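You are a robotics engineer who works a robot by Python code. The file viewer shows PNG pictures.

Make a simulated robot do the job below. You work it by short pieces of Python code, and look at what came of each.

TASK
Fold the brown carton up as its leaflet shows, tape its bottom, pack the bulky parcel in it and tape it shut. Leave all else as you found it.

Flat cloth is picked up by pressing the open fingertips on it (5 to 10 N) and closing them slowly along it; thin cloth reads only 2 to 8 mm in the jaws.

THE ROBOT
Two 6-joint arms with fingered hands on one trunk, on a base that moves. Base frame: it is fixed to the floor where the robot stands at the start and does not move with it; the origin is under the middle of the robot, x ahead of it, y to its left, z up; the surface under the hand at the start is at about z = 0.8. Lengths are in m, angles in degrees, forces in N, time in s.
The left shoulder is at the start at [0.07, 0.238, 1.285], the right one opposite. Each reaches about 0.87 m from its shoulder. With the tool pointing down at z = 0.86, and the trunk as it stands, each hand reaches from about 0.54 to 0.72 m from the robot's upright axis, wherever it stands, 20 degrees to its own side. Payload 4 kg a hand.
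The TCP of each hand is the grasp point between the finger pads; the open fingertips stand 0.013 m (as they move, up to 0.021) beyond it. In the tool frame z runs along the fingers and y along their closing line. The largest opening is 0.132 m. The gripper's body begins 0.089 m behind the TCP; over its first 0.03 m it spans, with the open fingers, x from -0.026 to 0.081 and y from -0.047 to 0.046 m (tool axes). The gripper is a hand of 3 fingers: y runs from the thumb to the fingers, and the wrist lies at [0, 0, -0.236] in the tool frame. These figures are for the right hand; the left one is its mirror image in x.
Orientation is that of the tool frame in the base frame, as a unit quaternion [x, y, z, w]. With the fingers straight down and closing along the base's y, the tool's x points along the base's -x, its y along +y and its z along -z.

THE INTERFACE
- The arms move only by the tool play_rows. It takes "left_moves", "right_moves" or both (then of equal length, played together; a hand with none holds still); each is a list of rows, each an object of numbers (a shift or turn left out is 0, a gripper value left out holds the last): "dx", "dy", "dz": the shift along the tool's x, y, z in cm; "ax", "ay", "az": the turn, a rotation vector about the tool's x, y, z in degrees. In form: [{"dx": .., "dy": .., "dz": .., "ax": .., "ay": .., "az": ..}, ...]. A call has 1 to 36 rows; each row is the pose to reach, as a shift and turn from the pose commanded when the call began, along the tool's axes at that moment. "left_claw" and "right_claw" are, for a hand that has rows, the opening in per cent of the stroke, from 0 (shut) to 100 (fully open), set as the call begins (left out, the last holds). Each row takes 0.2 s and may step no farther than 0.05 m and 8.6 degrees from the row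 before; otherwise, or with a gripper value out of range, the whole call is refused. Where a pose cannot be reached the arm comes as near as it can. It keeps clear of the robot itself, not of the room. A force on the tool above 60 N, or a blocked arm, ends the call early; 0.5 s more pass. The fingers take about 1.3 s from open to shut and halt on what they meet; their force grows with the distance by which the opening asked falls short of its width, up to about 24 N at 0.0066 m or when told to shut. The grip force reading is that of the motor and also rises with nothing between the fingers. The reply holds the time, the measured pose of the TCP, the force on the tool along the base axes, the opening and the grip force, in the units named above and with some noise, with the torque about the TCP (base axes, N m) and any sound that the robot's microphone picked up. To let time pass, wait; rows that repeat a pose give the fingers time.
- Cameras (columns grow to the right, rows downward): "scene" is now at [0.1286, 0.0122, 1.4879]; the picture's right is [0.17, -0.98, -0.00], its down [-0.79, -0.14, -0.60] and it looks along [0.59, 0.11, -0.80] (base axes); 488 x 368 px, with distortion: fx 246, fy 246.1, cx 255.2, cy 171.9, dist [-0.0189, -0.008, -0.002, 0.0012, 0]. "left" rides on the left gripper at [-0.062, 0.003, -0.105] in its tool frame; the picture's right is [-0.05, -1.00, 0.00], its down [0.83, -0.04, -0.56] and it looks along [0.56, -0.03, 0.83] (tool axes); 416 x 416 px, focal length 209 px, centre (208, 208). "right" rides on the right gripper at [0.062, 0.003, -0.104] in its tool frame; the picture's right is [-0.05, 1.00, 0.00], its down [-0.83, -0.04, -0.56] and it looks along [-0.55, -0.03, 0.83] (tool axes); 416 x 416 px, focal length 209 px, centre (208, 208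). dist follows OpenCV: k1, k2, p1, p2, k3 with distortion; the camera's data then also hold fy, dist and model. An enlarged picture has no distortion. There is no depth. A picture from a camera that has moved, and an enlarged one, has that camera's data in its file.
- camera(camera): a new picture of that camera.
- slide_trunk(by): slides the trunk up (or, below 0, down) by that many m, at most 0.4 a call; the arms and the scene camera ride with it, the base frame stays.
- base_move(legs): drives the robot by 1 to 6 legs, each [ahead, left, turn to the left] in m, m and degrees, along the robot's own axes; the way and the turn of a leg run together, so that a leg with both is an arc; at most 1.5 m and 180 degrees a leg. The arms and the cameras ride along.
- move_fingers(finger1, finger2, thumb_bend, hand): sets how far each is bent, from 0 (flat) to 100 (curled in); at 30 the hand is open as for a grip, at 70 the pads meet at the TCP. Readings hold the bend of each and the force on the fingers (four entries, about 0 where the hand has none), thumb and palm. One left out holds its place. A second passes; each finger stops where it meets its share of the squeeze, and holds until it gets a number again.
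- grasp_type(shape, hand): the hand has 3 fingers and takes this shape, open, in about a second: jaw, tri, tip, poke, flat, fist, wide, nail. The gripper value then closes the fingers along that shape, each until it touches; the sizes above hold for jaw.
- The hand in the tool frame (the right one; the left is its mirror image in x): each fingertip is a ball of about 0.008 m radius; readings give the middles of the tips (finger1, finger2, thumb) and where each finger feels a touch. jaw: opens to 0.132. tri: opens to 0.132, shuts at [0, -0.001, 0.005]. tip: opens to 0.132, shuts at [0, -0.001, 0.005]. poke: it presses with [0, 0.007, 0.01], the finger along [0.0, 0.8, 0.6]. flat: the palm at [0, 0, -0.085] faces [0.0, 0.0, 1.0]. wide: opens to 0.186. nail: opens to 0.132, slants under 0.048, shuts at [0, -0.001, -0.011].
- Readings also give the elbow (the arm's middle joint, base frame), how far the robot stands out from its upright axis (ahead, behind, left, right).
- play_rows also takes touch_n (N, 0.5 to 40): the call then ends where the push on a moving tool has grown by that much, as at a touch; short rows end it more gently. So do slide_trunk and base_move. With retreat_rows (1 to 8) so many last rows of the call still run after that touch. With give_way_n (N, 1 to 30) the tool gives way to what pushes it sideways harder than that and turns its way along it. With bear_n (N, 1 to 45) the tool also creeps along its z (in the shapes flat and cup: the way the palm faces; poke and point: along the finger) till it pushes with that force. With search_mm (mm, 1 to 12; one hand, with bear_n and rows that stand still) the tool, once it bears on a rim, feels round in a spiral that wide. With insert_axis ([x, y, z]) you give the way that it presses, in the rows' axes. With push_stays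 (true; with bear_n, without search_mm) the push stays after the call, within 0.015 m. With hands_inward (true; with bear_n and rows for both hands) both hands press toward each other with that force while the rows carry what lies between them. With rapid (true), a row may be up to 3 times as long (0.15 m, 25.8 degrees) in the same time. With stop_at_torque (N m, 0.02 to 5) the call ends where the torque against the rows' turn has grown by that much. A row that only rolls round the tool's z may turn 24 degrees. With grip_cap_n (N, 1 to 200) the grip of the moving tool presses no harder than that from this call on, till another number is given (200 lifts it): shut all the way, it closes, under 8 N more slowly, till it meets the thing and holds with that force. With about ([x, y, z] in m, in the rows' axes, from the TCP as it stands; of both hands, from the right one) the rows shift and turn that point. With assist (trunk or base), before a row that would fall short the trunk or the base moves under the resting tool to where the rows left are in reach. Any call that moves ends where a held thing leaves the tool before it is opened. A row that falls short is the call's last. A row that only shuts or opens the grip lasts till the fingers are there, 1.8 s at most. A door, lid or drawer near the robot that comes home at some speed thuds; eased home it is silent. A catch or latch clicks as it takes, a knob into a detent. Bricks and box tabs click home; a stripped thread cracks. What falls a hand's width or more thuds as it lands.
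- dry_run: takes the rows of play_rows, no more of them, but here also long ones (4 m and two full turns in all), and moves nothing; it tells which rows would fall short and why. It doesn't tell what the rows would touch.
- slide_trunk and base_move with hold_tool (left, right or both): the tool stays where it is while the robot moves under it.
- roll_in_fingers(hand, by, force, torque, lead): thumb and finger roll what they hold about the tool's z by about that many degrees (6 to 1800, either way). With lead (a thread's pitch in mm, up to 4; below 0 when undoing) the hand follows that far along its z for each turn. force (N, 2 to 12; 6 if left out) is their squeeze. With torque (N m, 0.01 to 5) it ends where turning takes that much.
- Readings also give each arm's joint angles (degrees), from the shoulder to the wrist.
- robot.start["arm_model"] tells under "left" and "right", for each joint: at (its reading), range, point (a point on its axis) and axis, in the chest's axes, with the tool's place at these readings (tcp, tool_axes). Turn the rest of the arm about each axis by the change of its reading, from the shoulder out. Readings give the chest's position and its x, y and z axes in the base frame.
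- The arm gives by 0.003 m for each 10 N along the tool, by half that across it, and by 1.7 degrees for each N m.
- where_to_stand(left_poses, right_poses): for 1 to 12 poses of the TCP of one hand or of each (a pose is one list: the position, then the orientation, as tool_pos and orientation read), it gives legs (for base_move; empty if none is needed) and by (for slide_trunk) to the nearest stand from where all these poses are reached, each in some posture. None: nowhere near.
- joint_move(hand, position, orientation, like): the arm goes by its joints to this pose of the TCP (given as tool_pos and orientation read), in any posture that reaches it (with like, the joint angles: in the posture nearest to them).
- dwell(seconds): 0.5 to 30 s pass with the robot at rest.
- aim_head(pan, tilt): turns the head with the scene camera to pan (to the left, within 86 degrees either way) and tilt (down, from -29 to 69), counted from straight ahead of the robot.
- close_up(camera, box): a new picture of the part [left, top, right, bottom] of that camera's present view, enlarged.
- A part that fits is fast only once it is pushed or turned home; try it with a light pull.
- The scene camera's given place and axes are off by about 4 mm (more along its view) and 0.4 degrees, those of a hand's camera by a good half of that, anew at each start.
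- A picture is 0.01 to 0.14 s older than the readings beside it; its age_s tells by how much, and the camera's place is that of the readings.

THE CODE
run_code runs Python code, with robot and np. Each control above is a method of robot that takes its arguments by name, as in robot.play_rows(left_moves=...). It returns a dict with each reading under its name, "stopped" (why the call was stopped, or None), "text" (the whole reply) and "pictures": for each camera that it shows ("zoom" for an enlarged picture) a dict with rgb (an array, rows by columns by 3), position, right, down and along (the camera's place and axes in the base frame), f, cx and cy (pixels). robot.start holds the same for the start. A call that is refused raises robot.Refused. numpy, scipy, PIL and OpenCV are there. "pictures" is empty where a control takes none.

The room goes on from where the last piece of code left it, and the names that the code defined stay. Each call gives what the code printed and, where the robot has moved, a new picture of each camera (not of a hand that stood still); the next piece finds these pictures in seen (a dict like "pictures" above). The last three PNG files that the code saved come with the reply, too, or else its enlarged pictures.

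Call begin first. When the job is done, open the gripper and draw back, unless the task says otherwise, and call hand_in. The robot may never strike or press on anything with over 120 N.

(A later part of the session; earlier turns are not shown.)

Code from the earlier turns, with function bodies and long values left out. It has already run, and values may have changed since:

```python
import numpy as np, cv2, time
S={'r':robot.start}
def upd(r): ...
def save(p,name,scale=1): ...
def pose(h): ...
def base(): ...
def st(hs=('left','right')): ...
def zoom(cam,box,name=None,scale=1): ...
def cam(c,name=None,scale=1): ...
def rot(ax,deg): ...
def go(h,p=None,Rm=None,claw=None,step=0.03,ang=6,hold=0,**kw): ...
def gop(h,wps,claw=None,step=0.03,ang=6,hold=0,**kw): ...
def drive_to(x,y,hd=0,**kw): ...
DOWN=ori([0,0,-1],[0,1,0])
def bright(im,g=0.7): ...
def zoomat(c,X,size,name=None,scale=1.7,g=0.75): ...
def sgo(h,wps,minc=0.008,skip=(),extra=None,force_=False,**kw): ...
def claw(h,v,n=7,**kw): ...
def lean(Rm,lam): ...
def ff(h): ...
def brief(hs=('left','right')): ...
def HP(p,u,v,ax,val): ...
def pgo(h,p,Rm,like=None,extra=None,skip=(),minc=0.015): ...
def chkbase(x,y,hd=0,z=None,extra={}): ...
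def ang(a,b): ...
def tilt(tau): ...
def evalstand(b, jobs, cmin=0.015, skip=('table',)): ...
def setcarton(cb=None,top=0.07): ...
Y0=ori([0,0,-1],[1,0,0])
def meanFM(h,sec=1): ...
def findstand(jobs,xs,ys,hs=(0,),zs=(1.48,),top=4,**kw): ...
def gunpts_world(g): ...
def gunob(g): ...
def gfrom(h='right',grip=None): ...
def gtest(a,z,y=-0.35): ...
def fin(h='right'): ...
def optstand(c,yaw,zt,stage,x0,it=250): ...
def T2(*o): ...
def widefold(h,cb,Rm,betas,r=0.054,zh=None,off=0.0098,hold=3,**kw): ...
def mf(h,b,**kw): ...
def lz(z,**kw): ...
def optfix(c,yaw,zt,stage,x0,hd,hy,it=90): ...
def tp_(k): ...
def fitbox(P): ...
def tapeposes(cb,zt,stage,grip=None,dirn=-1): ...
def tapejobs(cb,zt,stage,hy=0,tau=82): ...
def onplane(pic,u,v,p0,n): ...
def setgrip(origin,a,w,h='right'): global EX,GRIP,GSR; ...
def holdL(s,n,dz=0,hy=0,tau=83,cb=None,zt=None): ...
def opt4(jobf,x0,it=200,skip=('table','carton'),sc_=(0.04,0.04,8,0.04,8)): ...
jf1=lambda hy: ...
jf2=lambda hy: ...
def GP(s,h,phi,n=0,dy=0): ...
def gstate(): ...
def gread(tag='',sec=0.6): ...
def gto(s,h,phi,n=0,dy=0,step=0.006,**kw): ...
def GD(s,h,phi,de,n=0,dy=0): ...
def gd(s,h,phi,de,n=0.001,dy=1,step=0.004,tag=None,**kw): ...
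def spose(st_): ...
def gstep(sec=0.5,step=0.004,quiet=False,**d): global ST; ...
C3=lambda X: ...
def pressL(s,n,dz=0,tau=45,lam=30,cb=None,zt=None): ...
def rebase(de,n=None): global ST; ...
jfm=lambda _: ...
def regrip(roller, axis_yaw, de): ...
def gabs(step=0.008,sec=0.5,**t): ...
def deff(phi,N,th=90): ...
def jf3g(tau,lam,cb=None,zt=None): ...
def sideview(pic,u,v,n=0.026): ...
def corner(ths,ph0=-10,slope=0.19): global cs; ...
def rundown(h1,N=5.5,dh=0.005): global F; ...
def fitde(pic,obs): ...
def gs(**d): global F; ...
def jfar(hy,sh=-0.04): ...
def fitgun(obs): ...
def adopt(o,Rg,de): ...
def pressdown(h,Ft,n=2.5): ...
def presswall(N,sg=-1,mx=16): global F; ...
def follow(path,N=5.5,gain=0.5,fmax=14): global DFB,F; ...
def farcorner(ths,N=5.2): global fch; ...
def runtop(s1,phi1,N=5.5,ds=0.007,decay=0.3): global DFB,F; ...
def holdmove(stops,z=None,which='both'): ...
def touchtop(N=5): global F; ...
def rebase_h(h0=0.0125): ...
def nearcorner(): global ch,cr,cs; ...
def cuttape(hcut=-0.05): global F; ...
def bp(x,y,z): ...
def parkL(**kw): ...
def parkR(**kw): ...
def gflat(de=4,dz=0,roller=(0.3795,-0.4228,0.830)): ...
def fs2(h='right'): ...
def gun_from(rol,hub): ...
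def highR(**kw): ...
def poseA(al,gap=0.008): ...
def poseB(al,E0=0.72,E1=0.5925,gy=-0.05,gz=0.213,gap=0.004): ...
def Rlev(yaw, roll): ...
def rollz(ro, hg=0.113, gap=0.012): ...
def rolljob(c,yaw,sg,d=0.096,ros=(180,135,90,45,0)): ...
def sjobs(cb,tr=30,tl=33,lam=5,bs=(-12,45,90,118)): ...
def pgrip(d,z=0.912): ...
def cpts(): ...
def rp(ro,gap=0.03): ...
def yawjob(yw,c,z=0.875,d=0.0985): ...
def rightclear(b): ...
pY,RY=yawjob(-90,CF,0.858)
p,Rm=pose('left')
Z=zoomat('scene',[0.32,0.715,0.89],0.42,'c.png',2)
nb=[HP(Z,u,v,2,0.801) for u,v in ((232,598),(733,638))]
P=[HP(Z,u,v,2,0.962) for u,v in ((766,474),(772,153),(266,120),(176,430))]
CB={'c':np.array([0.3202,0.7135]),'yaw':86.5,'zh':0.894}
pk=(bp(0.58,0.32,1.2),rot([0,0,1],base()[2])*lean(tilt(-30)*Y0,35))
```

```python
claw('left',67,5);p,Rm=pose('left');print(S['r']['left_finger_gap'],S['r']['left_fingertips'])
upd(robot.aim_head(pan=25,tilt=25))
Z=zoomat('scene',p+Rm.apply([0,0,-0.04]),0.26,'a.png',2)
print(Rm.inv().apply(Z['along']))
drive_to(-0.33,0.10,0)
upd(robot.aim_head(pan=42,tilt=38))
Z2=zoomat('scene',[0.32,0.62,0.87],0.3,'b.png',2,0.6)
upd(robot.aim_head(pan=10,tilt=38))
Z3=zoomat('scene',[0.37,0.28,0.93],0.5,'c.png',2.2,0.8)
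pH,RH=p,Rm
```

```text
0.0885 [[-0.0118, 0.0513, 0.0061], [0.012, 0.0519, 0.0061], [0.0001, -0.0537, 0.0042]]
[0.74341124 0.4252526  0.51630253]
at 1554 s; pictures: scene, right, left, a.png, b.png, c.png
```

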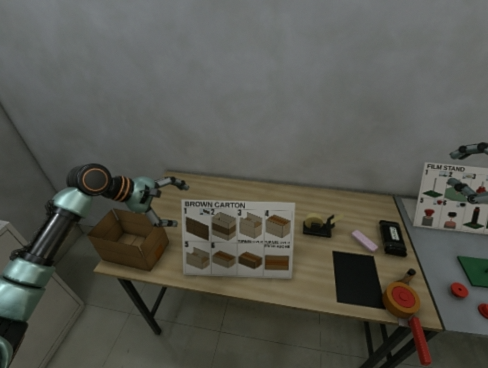

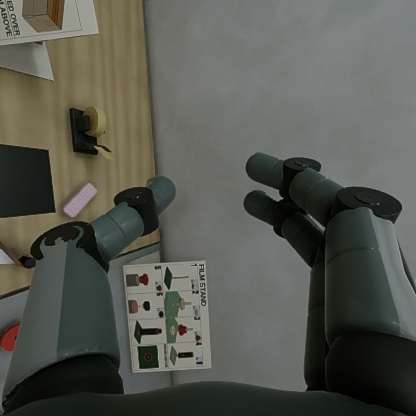

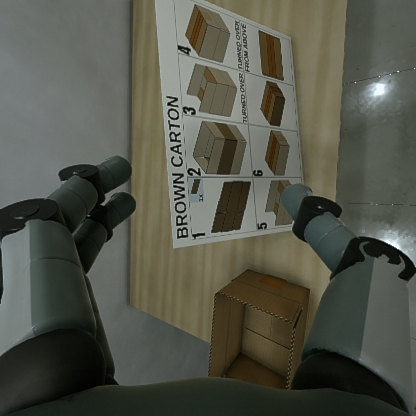

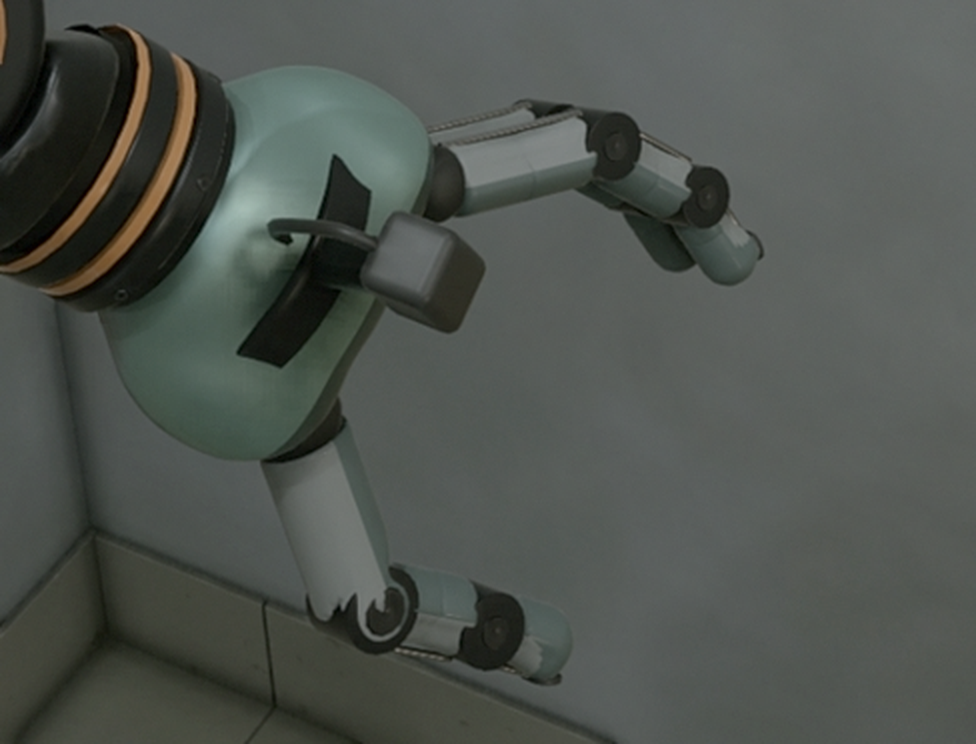

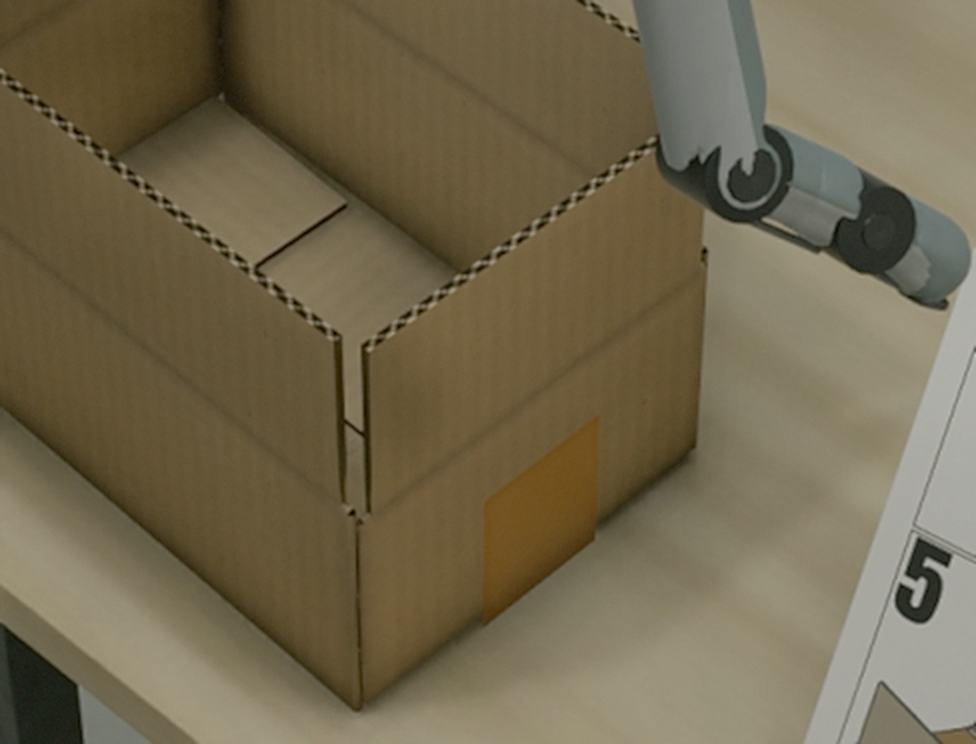

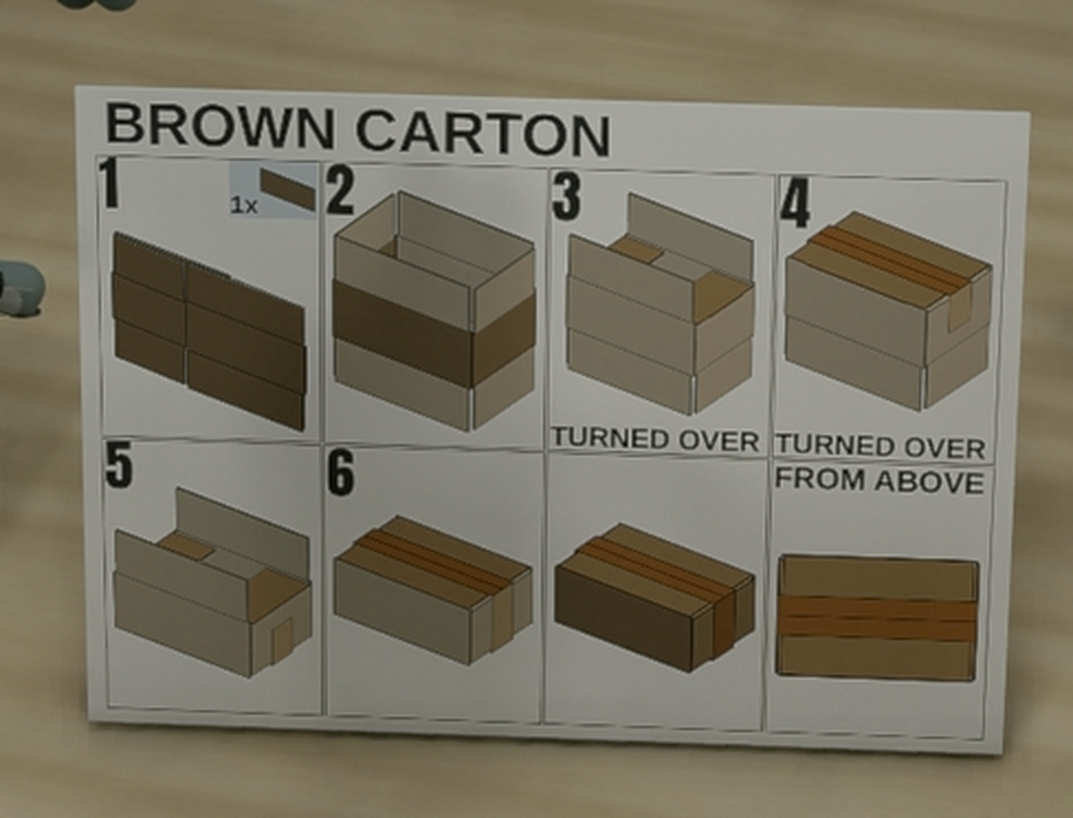

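```python
ex=RH.apply([1,0,0])
for nm,(u,v),x in (('f tip',(730,258),-0.012),('f j3',(708,196),-0.0225),('f j2',(614,146),-0.0235),('t tip',(541,642),0),('t j3',(497,630),-0.011),('t j2',(382,614),-0.013)):
    print(nm,RH.inv().apply(onplane(Z,u,v,pH+ex*x,ex)-pH).round(4))
tp67=[[-0.012,0.06,0.005],[0.012,0.06,0.005],[0,-0.06,0.004]]
pp=np.array([0.565,-0.358,0.84])
jobs=[('left',[(pp,DOWN),(pp+[0,0,0.12],DOWN)],[30,10,0,60,30,-80,-60],tp67,None)]
out=findstand(jobs,(-0.12,-0.06,0.0),(-0.78,-0.70,-0.62,-0.55),(0,),(1.36,1.42,1.48),top=5,skip=('table','parcel','case'))
upd(robot.aim_head(pan=-25,tilt=45));Z4=cam('scene','a.png',2)
```

```text
f tip [-0.012   0.0513  0.0056]
f j3 [-0.0225  0.0602 -0.0171]
f j2 [-0.0235  0.0591 -0.0517]
t tip [-0.     -0.0519  0.0032]
t j3 [-0.011  -0.0535 -0.0195]
t j2 [-0.013  -0.0602 -0.0543]
14.4 [0.0, -0.7, 0.0, 1.42] [[[34, 10, 0, 42, 9, -77, 82], [31, 13, 0, 69, 11, -101, 85]]]
12.5 [0.0, -0.62, 0.0, 1.42] [[[32, 2, 0, 47, 2, -79, 88], [30, 3, 0, 73, 3, -102, 89]]]
12.0 [-0.06, -0.55, 0.0, 1.36] [[[47, -4, 0, 31, -3, -79, 94], [44, -5, 0, 58, -4, -103, 93]]]
11.6 [-0.06, -0.62, 0.0, 1.36] [[[47, 2, 0, 32, 2, -79, 88], [44, 3, 0, 59, 2, -103, 89]]]
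10.1 [0.0, -0.55, 0.0, 1.42] [[[32, -5, 0, 46, -4, -79, 93], [30, -6, 0, 72, -5, -102, 92]]]
at 1555 s; pictures: scene, a.png
```

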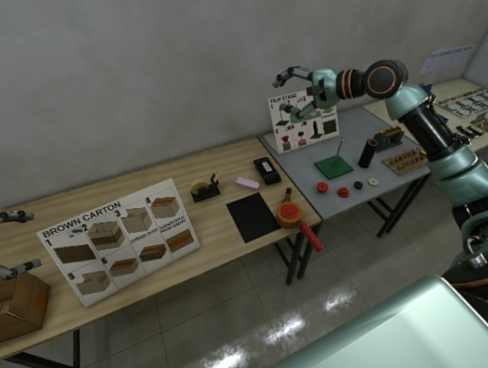

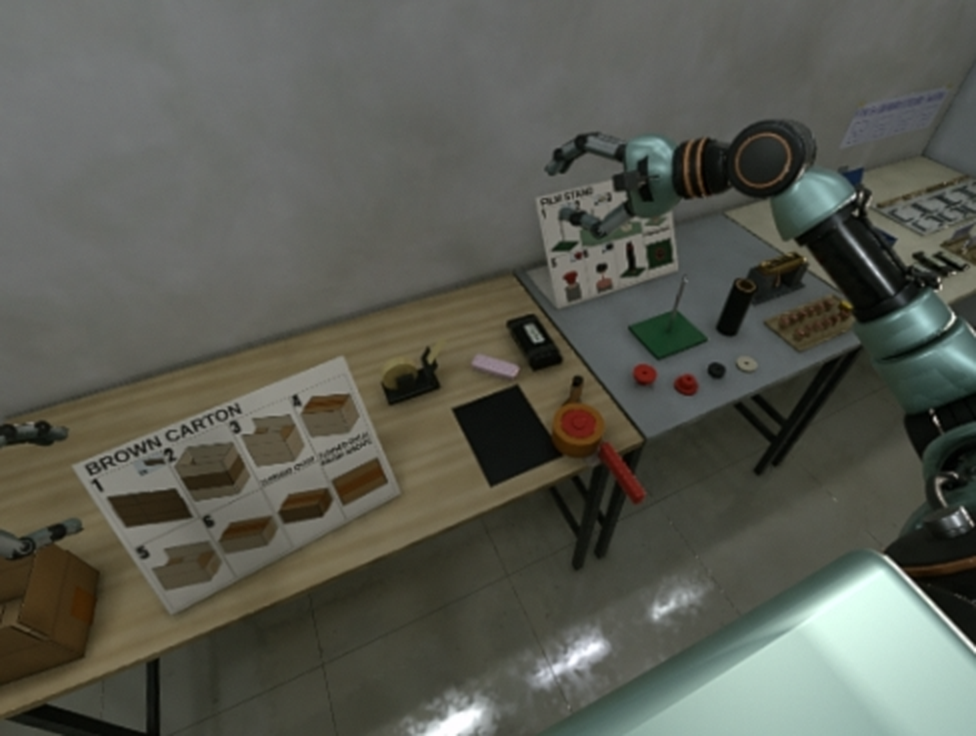

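```python
print(chkbase(-0.33,-0.68,0))
drive_to(-0.33,-0.68,0);st('left')
print(chkbase(-0.04,-0.68,0,1.40))
upd(robot.aim_head(pan=15,tilt=45));Z4=cam('scene','a.png',2)
for b in ((-0.04,-0.68,0,1.40),(-0.04,-0.68,0,1.38),(-0.03,-0.68,0,1.40),(-0.05,-0.68,0,1.36)):
    print(b,evalstand(b,jobs,skip=('table','parcel','case')))
```

```text
{}
t 1559.6 stopped None base [-0.328, -0.66, 0.4] chest z 1.4805
  left [0.2515, -0.3418, 1.1996] x [0.29, 0.87, -0.41] y [0.82, -0.0, 0.57] z [0.5, -0.5, -0.71] F [0.1, -0.0, 0.6] M [-0.01, -0.02, 0.01] gap 0.0885 gf 0.1 ff [0.0, 0.1, 0.0, 0.1, 0.0, 0.0] J [15.9, 42.9, 0.0, 100.5, 71.6, -76.7, 0.4]
{}
(-0.04, -0.68, 0, 1.4) (np.float64(12.038205078912561), [[[47, 8, 0, 24, 6, -71, 83], [39, 9, 0, 59, 7, -99, 85]]])
(-0.04, -0.68, 0, 1.38) (np.float64(12.616306512301932), [[[43, 8, 0, 35, 6, -78, 83], [40, 10, 0, 62, 8, -102, 85]]])
(-0.03, -0.68, 0, 1.4) (np.float64(14.32710488571577), [[[41, 8, 0, 34, 6, -76, 83], [37, 10, 0, 63, 8, -101, 85]]])
(-0.05, -0.68, 0, 1.36) (np.float64(11.115096433945027), [[[45, 8, 0, 36, 6, -81, 83], [43, 10, 0, 61, 7, -104, 85]]])
at 1561 s; pictures: scene, right, left, a.png
```

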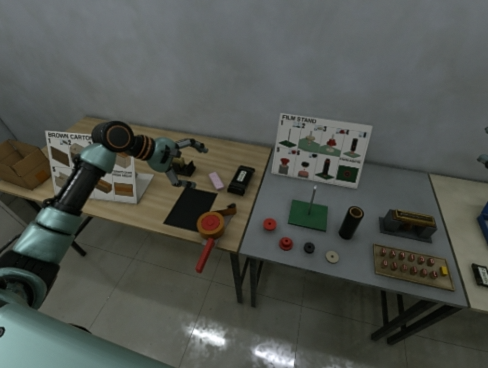

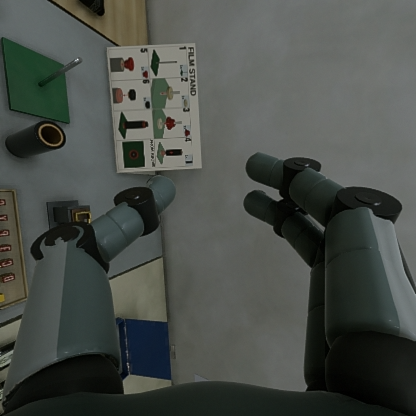

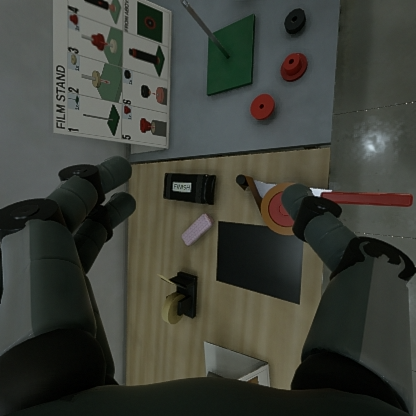

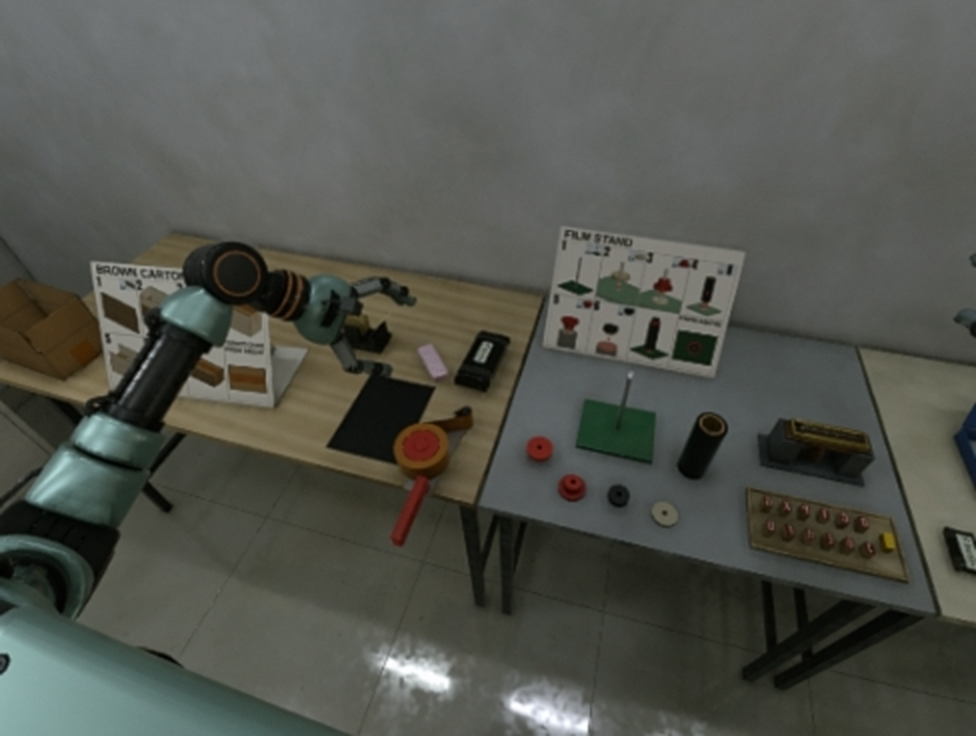

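```python
Z5=zoomat('scene',[0.55,-0.31,0.83],0.36,'a.png',2,0.6)
upd(robot.aim_head(pan=-50,tilt=35));Z4=cam('scene','b.png',2)
Z6=zoomat('left',[0.55,-0.31,0.83],0.34,'c.png',2,0.55)
```

```text
at 1563 s; pictures: scene, a.png, b.png, c.png
```

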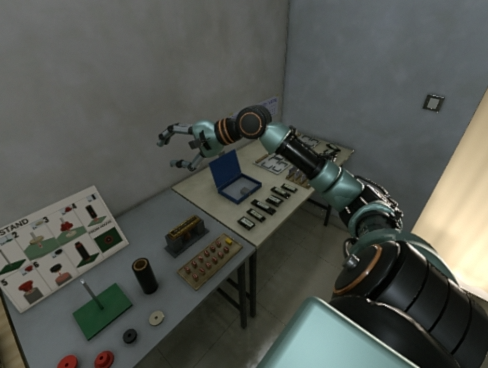

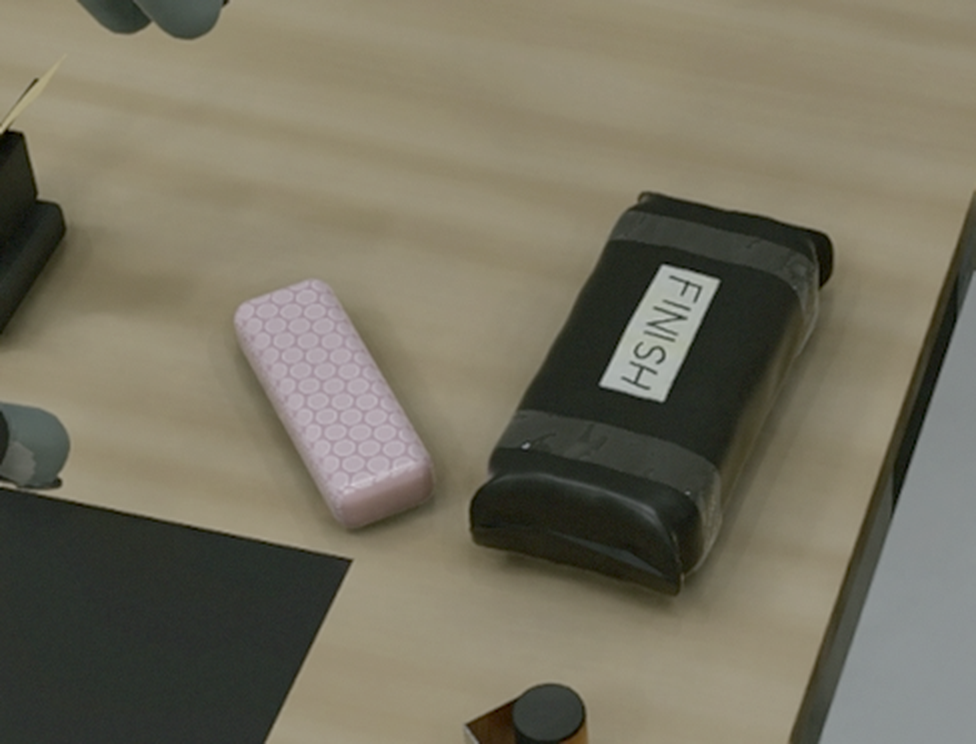

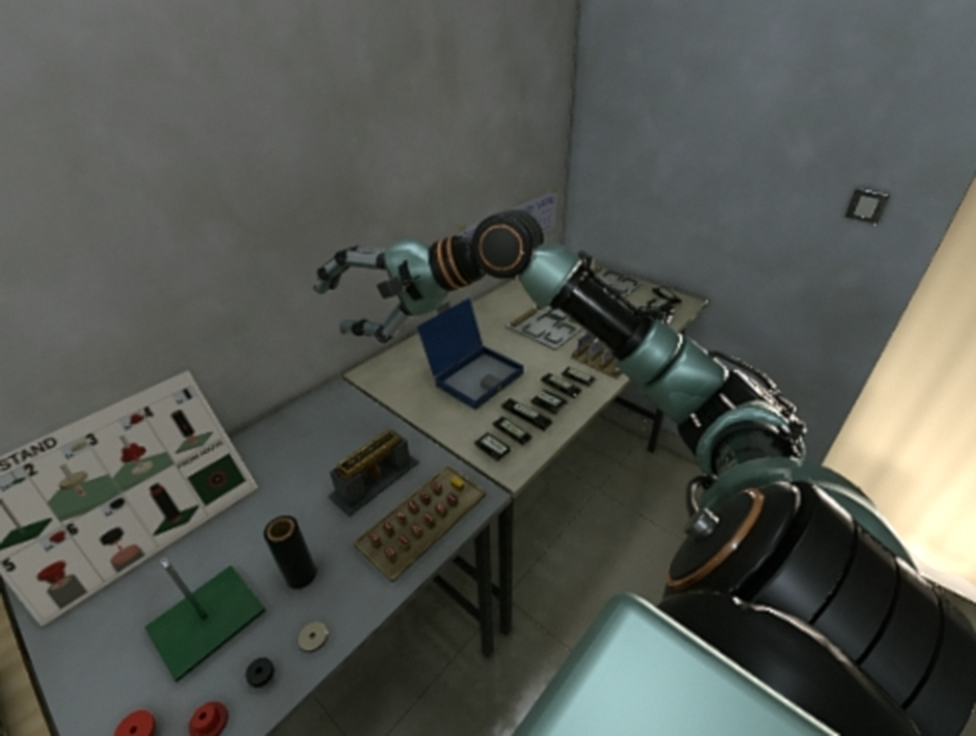

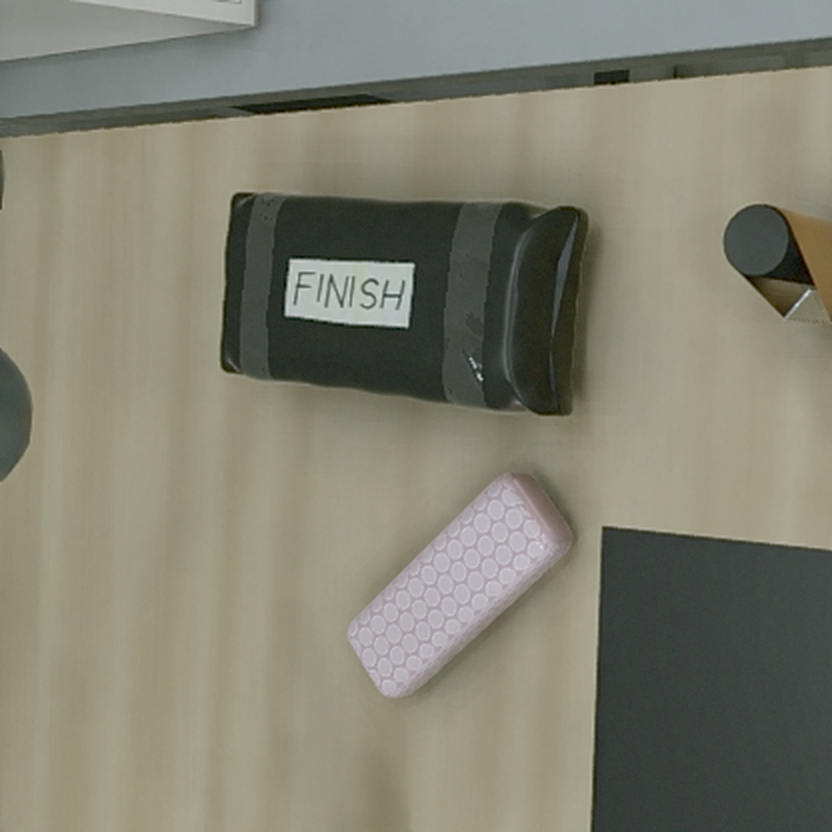

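```python
Z7=zoom('scene',[205,140,315,235]);save(bright(Z7['rgb'],0.7),'a.png',2)
for a,b_ in (((663,264),(287,258)),((720,279),(284,317)),((598,386),(415,263)),((665,402),(410,329)),((720,279),(287,258)),((663,264),(284,317)),((665,402),(415,263)),((598,386),(410,329))):
    print(a,b_,T2((Z5,*a),(Z6,*b_)))
```

```text
(663, 264) (287, 258) (array([ 0.5695, -0.3716,  0.8884]), [0.001, 0.001])
(720, 279) (284, 317) (array([ 0.6995, -0.3508,  0.7494]), [0.0014, 0.0014])
(598, 386) (415, 263) (array([ 0.5026, -0.3696,  0.894 ]), [0.0015, 0.0015])
(665, 402) (410, 329) (array([ 0.6263, -0.3479,  0.7444]), [0.0024, 0.0024])
(720, 279) (287, 258) (array([ 0.6234, -0.3755,  0.83  ]), [0.0015, 0.0015])
(663, 264) (284, 317) (array([ 0.6311, -0.35  ,  0.8233]), [0.0009, 0.0009])
(665, 402) (415, 263) (array([ 0.5555, -0.374 ,  0.8291]), [0.0002, 0.0002])
(598, 386) (410, 329) (array([ 0.5587, -0.347 ,  0.8269]), [0.0002, 0.0002])
at 1563 s; pictures: a.png
```

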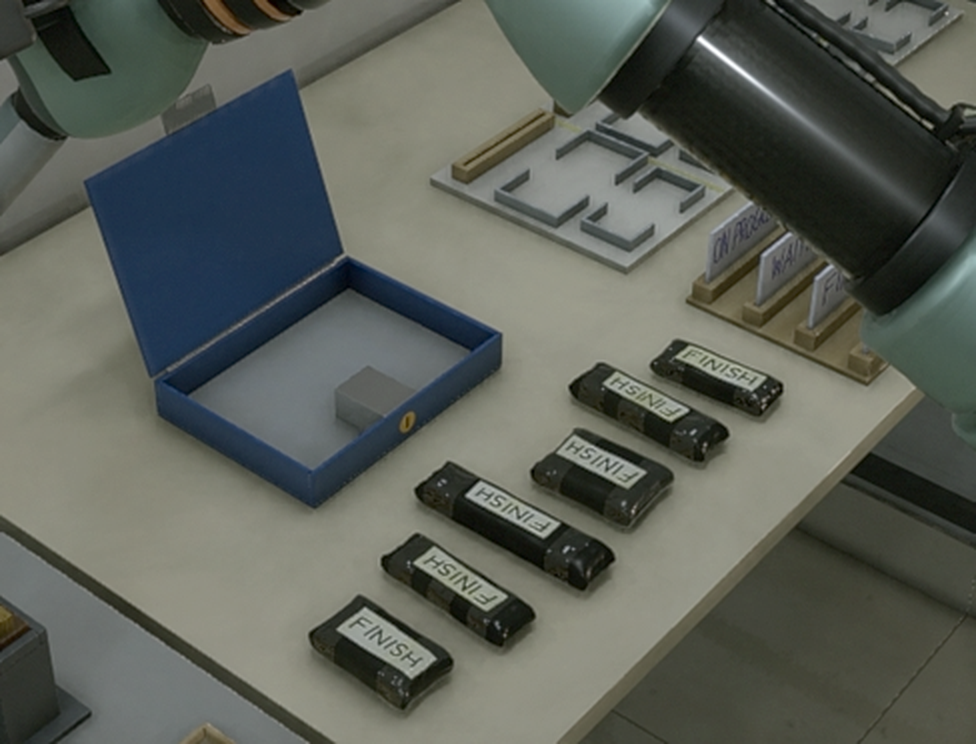

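```python
Z7['scale']=2
for q_ in (((310,636),(360,597),(452,657),(402,698)),((416,492),(447,462),(614,553),(581,580)),((531,472),(578,430),(673,476),(624,514))):
    P=[HP(Z7,u,v,2,0.815) for u,v in q_];print(np.round(np.mean(P,0),2),[round(float(np.linalg.norm(P[i]-P[(i+1)%4])),3) for i in range(4)])
upd(robot.aim_head(pan=22,tilt=52))
drive_to(-0.035,-0.68,0);st()
upd(robot.slide_trunk(by=1.40-S['r']['chest position'][2]))
sgo('left',[([0.55,-0.358,1.02],lean(rot([0,0,1],-45)*DOWN,15)),([0.565,-0.358,0.95],DOWN)],claw=100,hold=2);st('left')
Z5=zoomat('scene',[0.56,-0.33,0.83],0.3,'a.png',2,0.6)
Z6=cam('left');Z6['scale']=2;save(bright(Z6['rgb'],0.6),'b.png',2)
```

```text
[ 0.35 -1.35  0.82] [0.045, 0.078, 0.045, 0.078]
[ 0.36 -1.49  0.82] [0.037, 0.142, 0.034, 0.137]
[ 0.35 -1.57  0.82] [0.057, 0.08, 0.053, 0.075]
t 1567.4 stopped None base [-0.042, -0.681, 0.4] chest z 1.4807
  left [0.5426, -0.3601, 1.1983] x [0.29, 0.87, -0.41] y [0.82, -0.0, 0.57] z [0.5, -0.5, -0.71] F [-0.4, 0.1, 0.3] M [0.02, 0.0, 0.01] gap 0.0885 gf 0.1 ff [0.0, 0.0, 0.0, 0.1, 0.1, 0.0] J [16.0, 42.8, 0.0, 100.5, 71.5, -76.8, 0.3]
  right [0.58, -1.0158, 1.3927] x [-0.45, 0.86, 0.23] y [0.47, 0.0, 0.88] z [0.76, 0.51, -0.41] F [-0.1, -0.1, -0.2] M [0.02, 0.04, 0.03] gap 0.0386 gf 0.1 ff [0.0, 0.0, 0.0, 0.0, 0.1, 0.0] J [22.7, 59.0, 0.0, 107.6, 84.1, -56.6, -1.4]
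t 1573.2 stopped None base [-0.042, -0.681, 0.4] chest z 1.4014
  left [0.5652, -0.3588, 0.9493] x [-1.0, -0.0, 0.0] y [-0.0, 1.0, -0.0] z [-0.0, -0.0, -1.0] F [-0.2, -0.2, 0.6] M [-0.02, 0.02, 0.04] gap 0.1322 gf 0.1 ff [0.0, 0.1, 0.1, 0.0, 0.0, 0.1] J [38.3, 9.4, 0.0, 59.5, 7.5, -98.2, 85.2]
at 1573 s; pictures: scene, right, left, a.png, b.png
```

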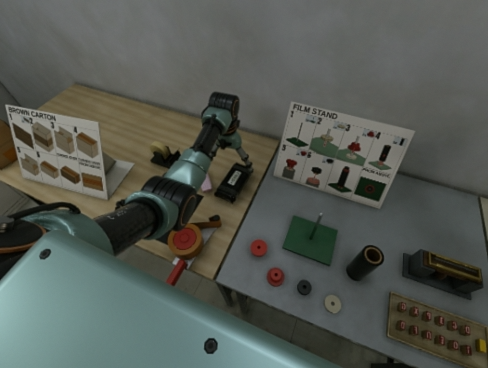

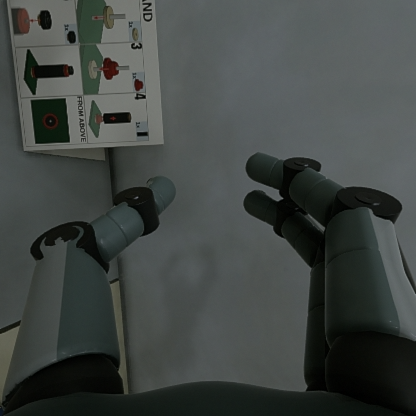

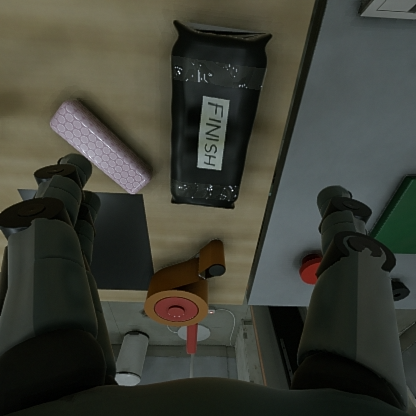

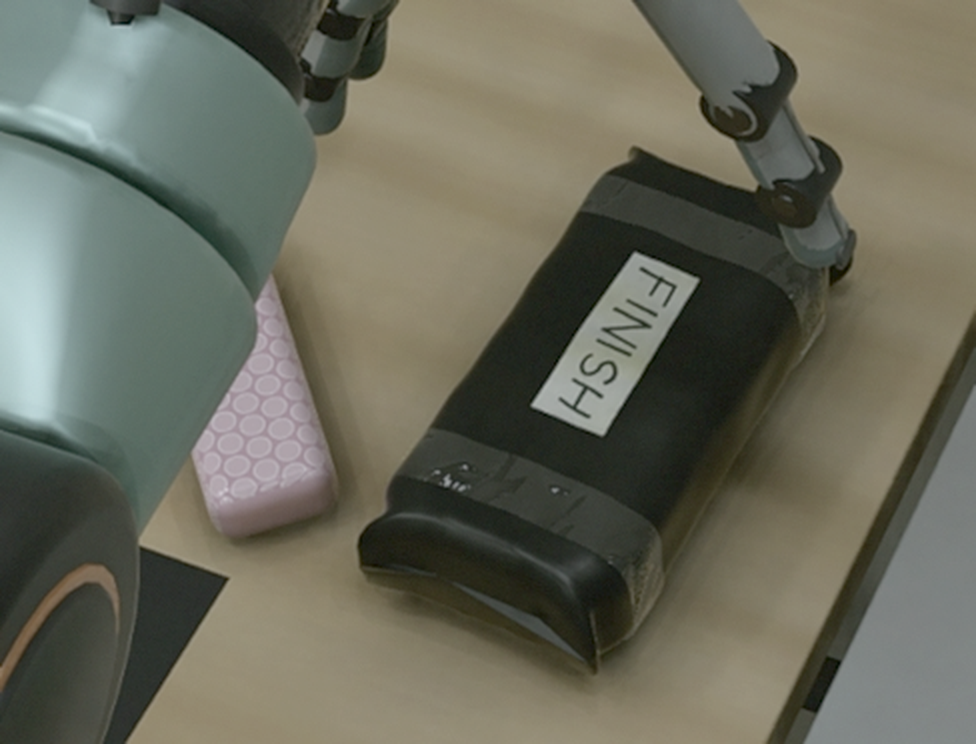

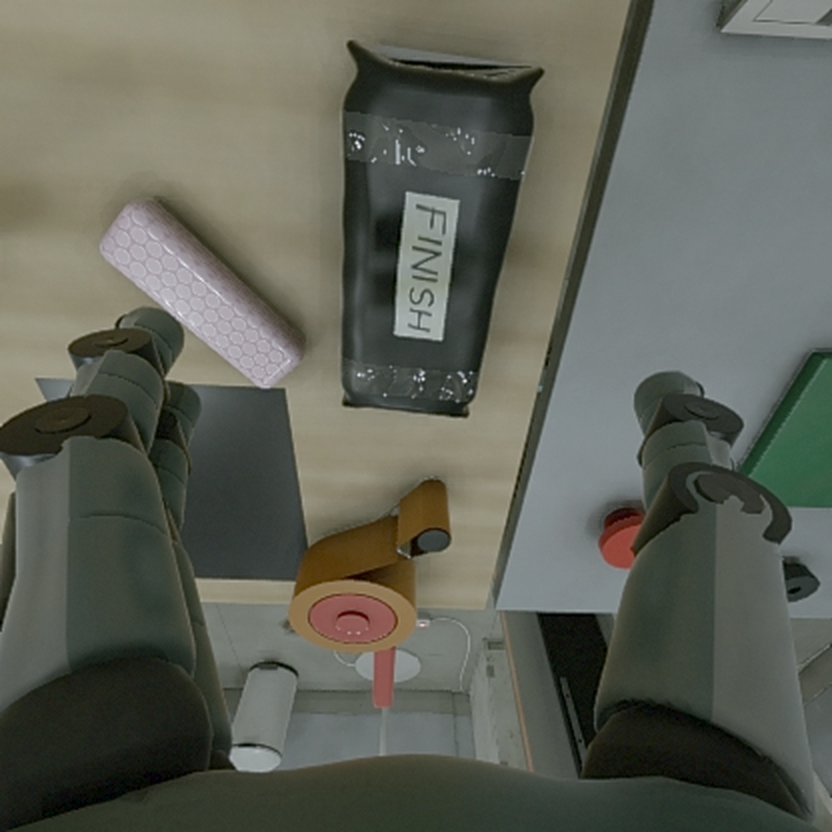

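```python
for nm,a,b_ in (('lab fl',(635,252),(405,191)),('lab fr',(699,277),(459,198)),('lab nl',(531,404),(393,335)),('lab nr',(603,436),(443,340)),('ear fl',(634,148),(350,42)),('ear nr',(596,672),(467,415)),('ear nl',(360,570),(342,403))):
    print(nm,T2((Z5,*a),(Z6,*b_)))
for z in (0.825,0.835):
    print(z,[HP(Z6,u,v,2,z)[:2].tolist() for u,v in ((343,105),(343,200),(342,300),(342,390))],'|',[HP(Z6,u,v,2,z)[:2].tolist() for u,v in ((534,115),(517,200),(494,300),(476,395))])
    print([HP(Z6,u,v,2,z)[:2].tolist() for u,v in ((350,42),(544,68),(342,403),(467,415))])
print('case',[HP(Z6,u,v,2,0.815)[:2].tolist() for u,v in ((305,345),(268,388),(150,198),(100,245))])
```

```text
lab fl (array([ 0.6077, -0.3543,  0.8473]), [0.002, 0.002])
lab fr (array([ 0.6061, -0.3775,  0.8475]), [0.0014, 0.0014])
lab nl (array([ 0.5417, -0.351 ,  0.8507]), [0.0022, 0.0022])
lab nr (array([ 0.5397, -0.3764,  0.8499]), [0.0014, 0.0014])
ear fl (array([ 0.6575, -0.3297,  0.8318]), [0.0019, 0.0019])
ear nr (array([ 0.478 , -0.4003,  0.8258]), [0.0025, 0.0025])
ear nl (array([ 0.4834, -0.3199,  0.8265]), [0.0033, 0.0033])
0.825 [[0.6365, -0.3234], [0.599, -0.3219], [0.549, -0.3193], [0.4909, -0.3168]] | [[0.6377, -0.4081], [0.6038, -0.407], [0.5537, -0.4037], [0.492, -0.4021]]
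[[0.6576, -0.3272], [0.6539, -0.4088], [0.4811, -0.3164], [0.4764, -0.3982]]
0.835 [[0.6361, -0.3248], [0.6002, -0.3234], [0.5525, -0.3209], [0.4969, -0.3185]] | [[0.6372, -0.4058], [0.6048, -0.4047], [0.557, -0.4016], [0.4979, -0.4]]
[[0.6563, -0.3284], [0.6527, -0.4065], [0.4875, -0.3181], [0.483, -0.3964]]
case [[0.516, -0.2937], [0.4838, -0.2665], [0.5931, -0.2223], [0.5686, -0.1886]]
at 1573 s; pictures: none, as the robot has not moved
```

```python
RPc=rot([0,0,1],-2.5)*DOWN;pP=np.array([0.568,-0.3615,0.837])
go('left',pP+[0,0,0.05],RPc,claw=82,step=0.02,hold=1);brief('left');print(S['r']['left_finger_gap'])
go('left',pP,RPc,step=0.005,touch_n=2.5);brief('left')
F0=meanFM('left',1);print(F0)
claw('left',0,8,grip_cap_n=16);st('left');fin('left')
go('left',pP+[0,0,0.015],RPc,step=0.004,hold=1);brief('left');print(meanFM('left',1));fin('left')
Z5=zoomat('scene',[0.56,-0.35,0.85],0.3,'a.png',2,0.6)
```

```text
1574.7  l [0.5669, -0.3626, 0.8879] F[0.1, -0.3, -0.4] ff[0.0, 0.0, 0.0]   
0.1075
1577.8  l [0.5697, -0.3606, 0.8367] F[-0.4, 0.2, 0.1] ff[0.0, 0.1, 0.0]   
(array([ 0.  , -0.12,  0.09]), array([ 0.022,  0.001, -0.02 ]))
t 1583.2 stopped None base [-0.042, -0.681, 0.4] chest z 1.4013
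  left [0.5698, -0.3609, 0.837] x [-1.0, 0.04, -0.0] y [0.04, 1.0, -0.0] z [0.0, -0.0, -1.0] F [-0.1, -0.6, 1.0] M [0.01, 0.02, 0.04] gap 0.0642 gf 16.6 ff [8.1, 8.2, 0.0, 0.0, 17.0, 0.0] J [46.5, 7.6, 0.0, 24.4, 5.7, -70.8, 80.0]
    [8.1, 8.2, 0.0, 0.0, 17.0, 0.0] [[-0.0119, 0.0306, 0.0044], [0.0122, 0.0326, 0.0048], [-0.0001, -0.057, 0.0042]] [[-0.0119, 0.0262, 0.0073], [0.0111, 0.0273, 0.007], [0.0002, -0.051, 0.0061]]
1584.4  l [0.5663, -0.362, 0.8501] F[-0.2, -0.0, -1.5] ff[7.9, 7.2, 15.1]   
(array([-0.05,  0.21, -1.9 ]), array([ 0.088, -0.049, -0.03 ]))
    [7.9, 7.2, 0.0, 0.0, 15.0, 0.0] [[-0.0119, 0.0306, 0.0044], [0.0118, 0.0313, 0.005], [-0.0001, -0.057, 0.0042]] [[-0.0128, 0.0258, 0.0069], [0.0117, 0.0261, 0.0071], [0.0004, -0.0509, 0.0056]]
at 1585 s; pictures: scene, left, a.png
```

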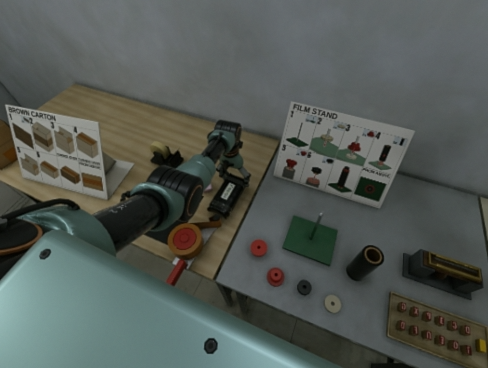

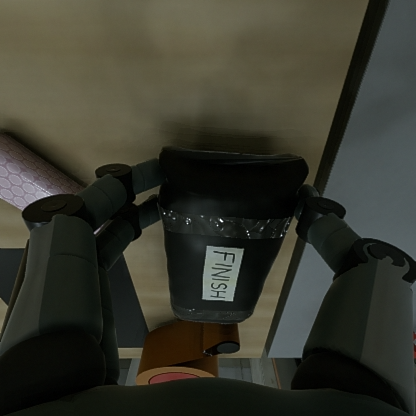

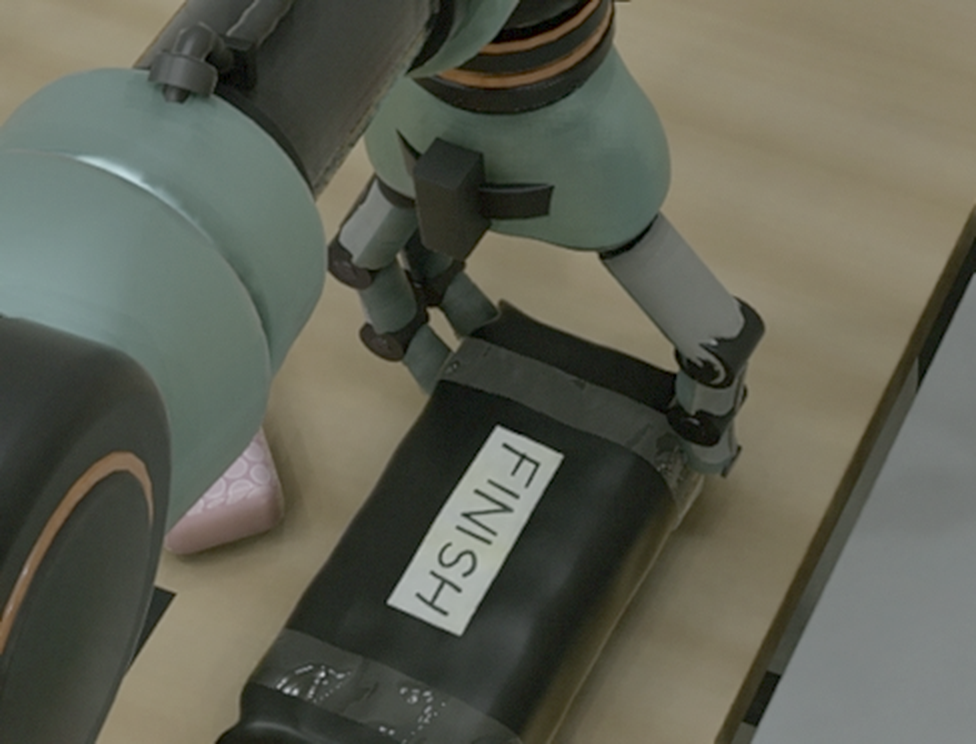

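```python
print(S['r']['text'][-600:])
Lh=cam('left');Lh['scale']=2;save(bright(Lh['rgb'],0.55),'c.png',2)
go('left',pP+[0,0,0.001],RPc,step=0.003,touch_n=3);brief('left');fin('left')
claw('left',92,6,grip_cap_n=16);brief('left');fin('left')
go('left',[0.53,-0.365,0.95],RPc,step=0.01,hold=1) if False else gop('left',[(pP+[0,0,0.04],RPc),([0.52,-0.365,0.95],RPc)],step=0.015,hold=1)
brief('left')
Z5=zoomat('scene',[0.48,-0.35,0.83],0.34,'a.png',2,0.6)
Z6=cam('left');Z6['scale']=2;save(bright(Z6['rgb'],0.6),'b.png',2)
```

```text
rce: 0.0
right_shape: jaw
right_bend: [58.0, 58.0, 59.0]
right_finger forces: [0.1, 0.1, 0.0, 0.1, 0.0, 0.1]
right_fingertips: [[0.0119, 0.0286, 0.0043], [-0.0115, 0.0265, 0.005], [-0.0001, -0.0293, 0.0034]]
right_joint angles: [22.4, 59.2, 0.0, 107.8, 84.2, -56.3, -1.4]
right_elbow: [0.5907, -1.0455, 1.2612]
trunk travel left (down, up): [-0.846, 0.094]
robot x, y, heading: [0.234, -0.6414, 24.0]
stands out: [0.697, 0.255, 0.384, 0.588]
chest position: [0.2402, -0.6396, 1.4013]
chest axes: [[0.9146, 0.4044, -0.003], [-0.4044, 0.9146, 0.0006], [0.003, 0.0007, 1.0]]
head pan, tilt: [22.0, 51.9]
1586.8  l [0.5698, -0.3606, 0.838] F[0.8, -0.8, 0.2] ff[7.4, 8.3, 15.1]   
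    [7.4, 8.3, 0.0, 0.0, 15.1, 0.0] [[-0.0119, 0.0306, 0.0044], [0.0118, 0.0313, 0.005], [-0.0001, -0.057, 0.0042]] [[-0.0113, 0.0259, 0.0071], [0.0116, 0.0269, 0.0073], [0.0001, -0.0511, 0.0058]]
1589.3  l [0.5685, -0.361, 0.839] F[0.3, 0.2, -0.8] ff[0.1, 0.1, 0.0]   
    [0.1, 0.1, 0.0, 0.0, 0.0, 0.0] [[-0.0119, 0.0674, 0.0046], [0.0126, 0.0692, 0.0048], [0.0004, -0.0693, 0.0044]] None
1592.5  l [0.5205, -0.3624, 0.9484] F[0.1, -0.6, 0.2] ff[0.1, 0.1, 0.0]
at 1593 s; pictures: scene, left, c.png, a.png, b.png
```

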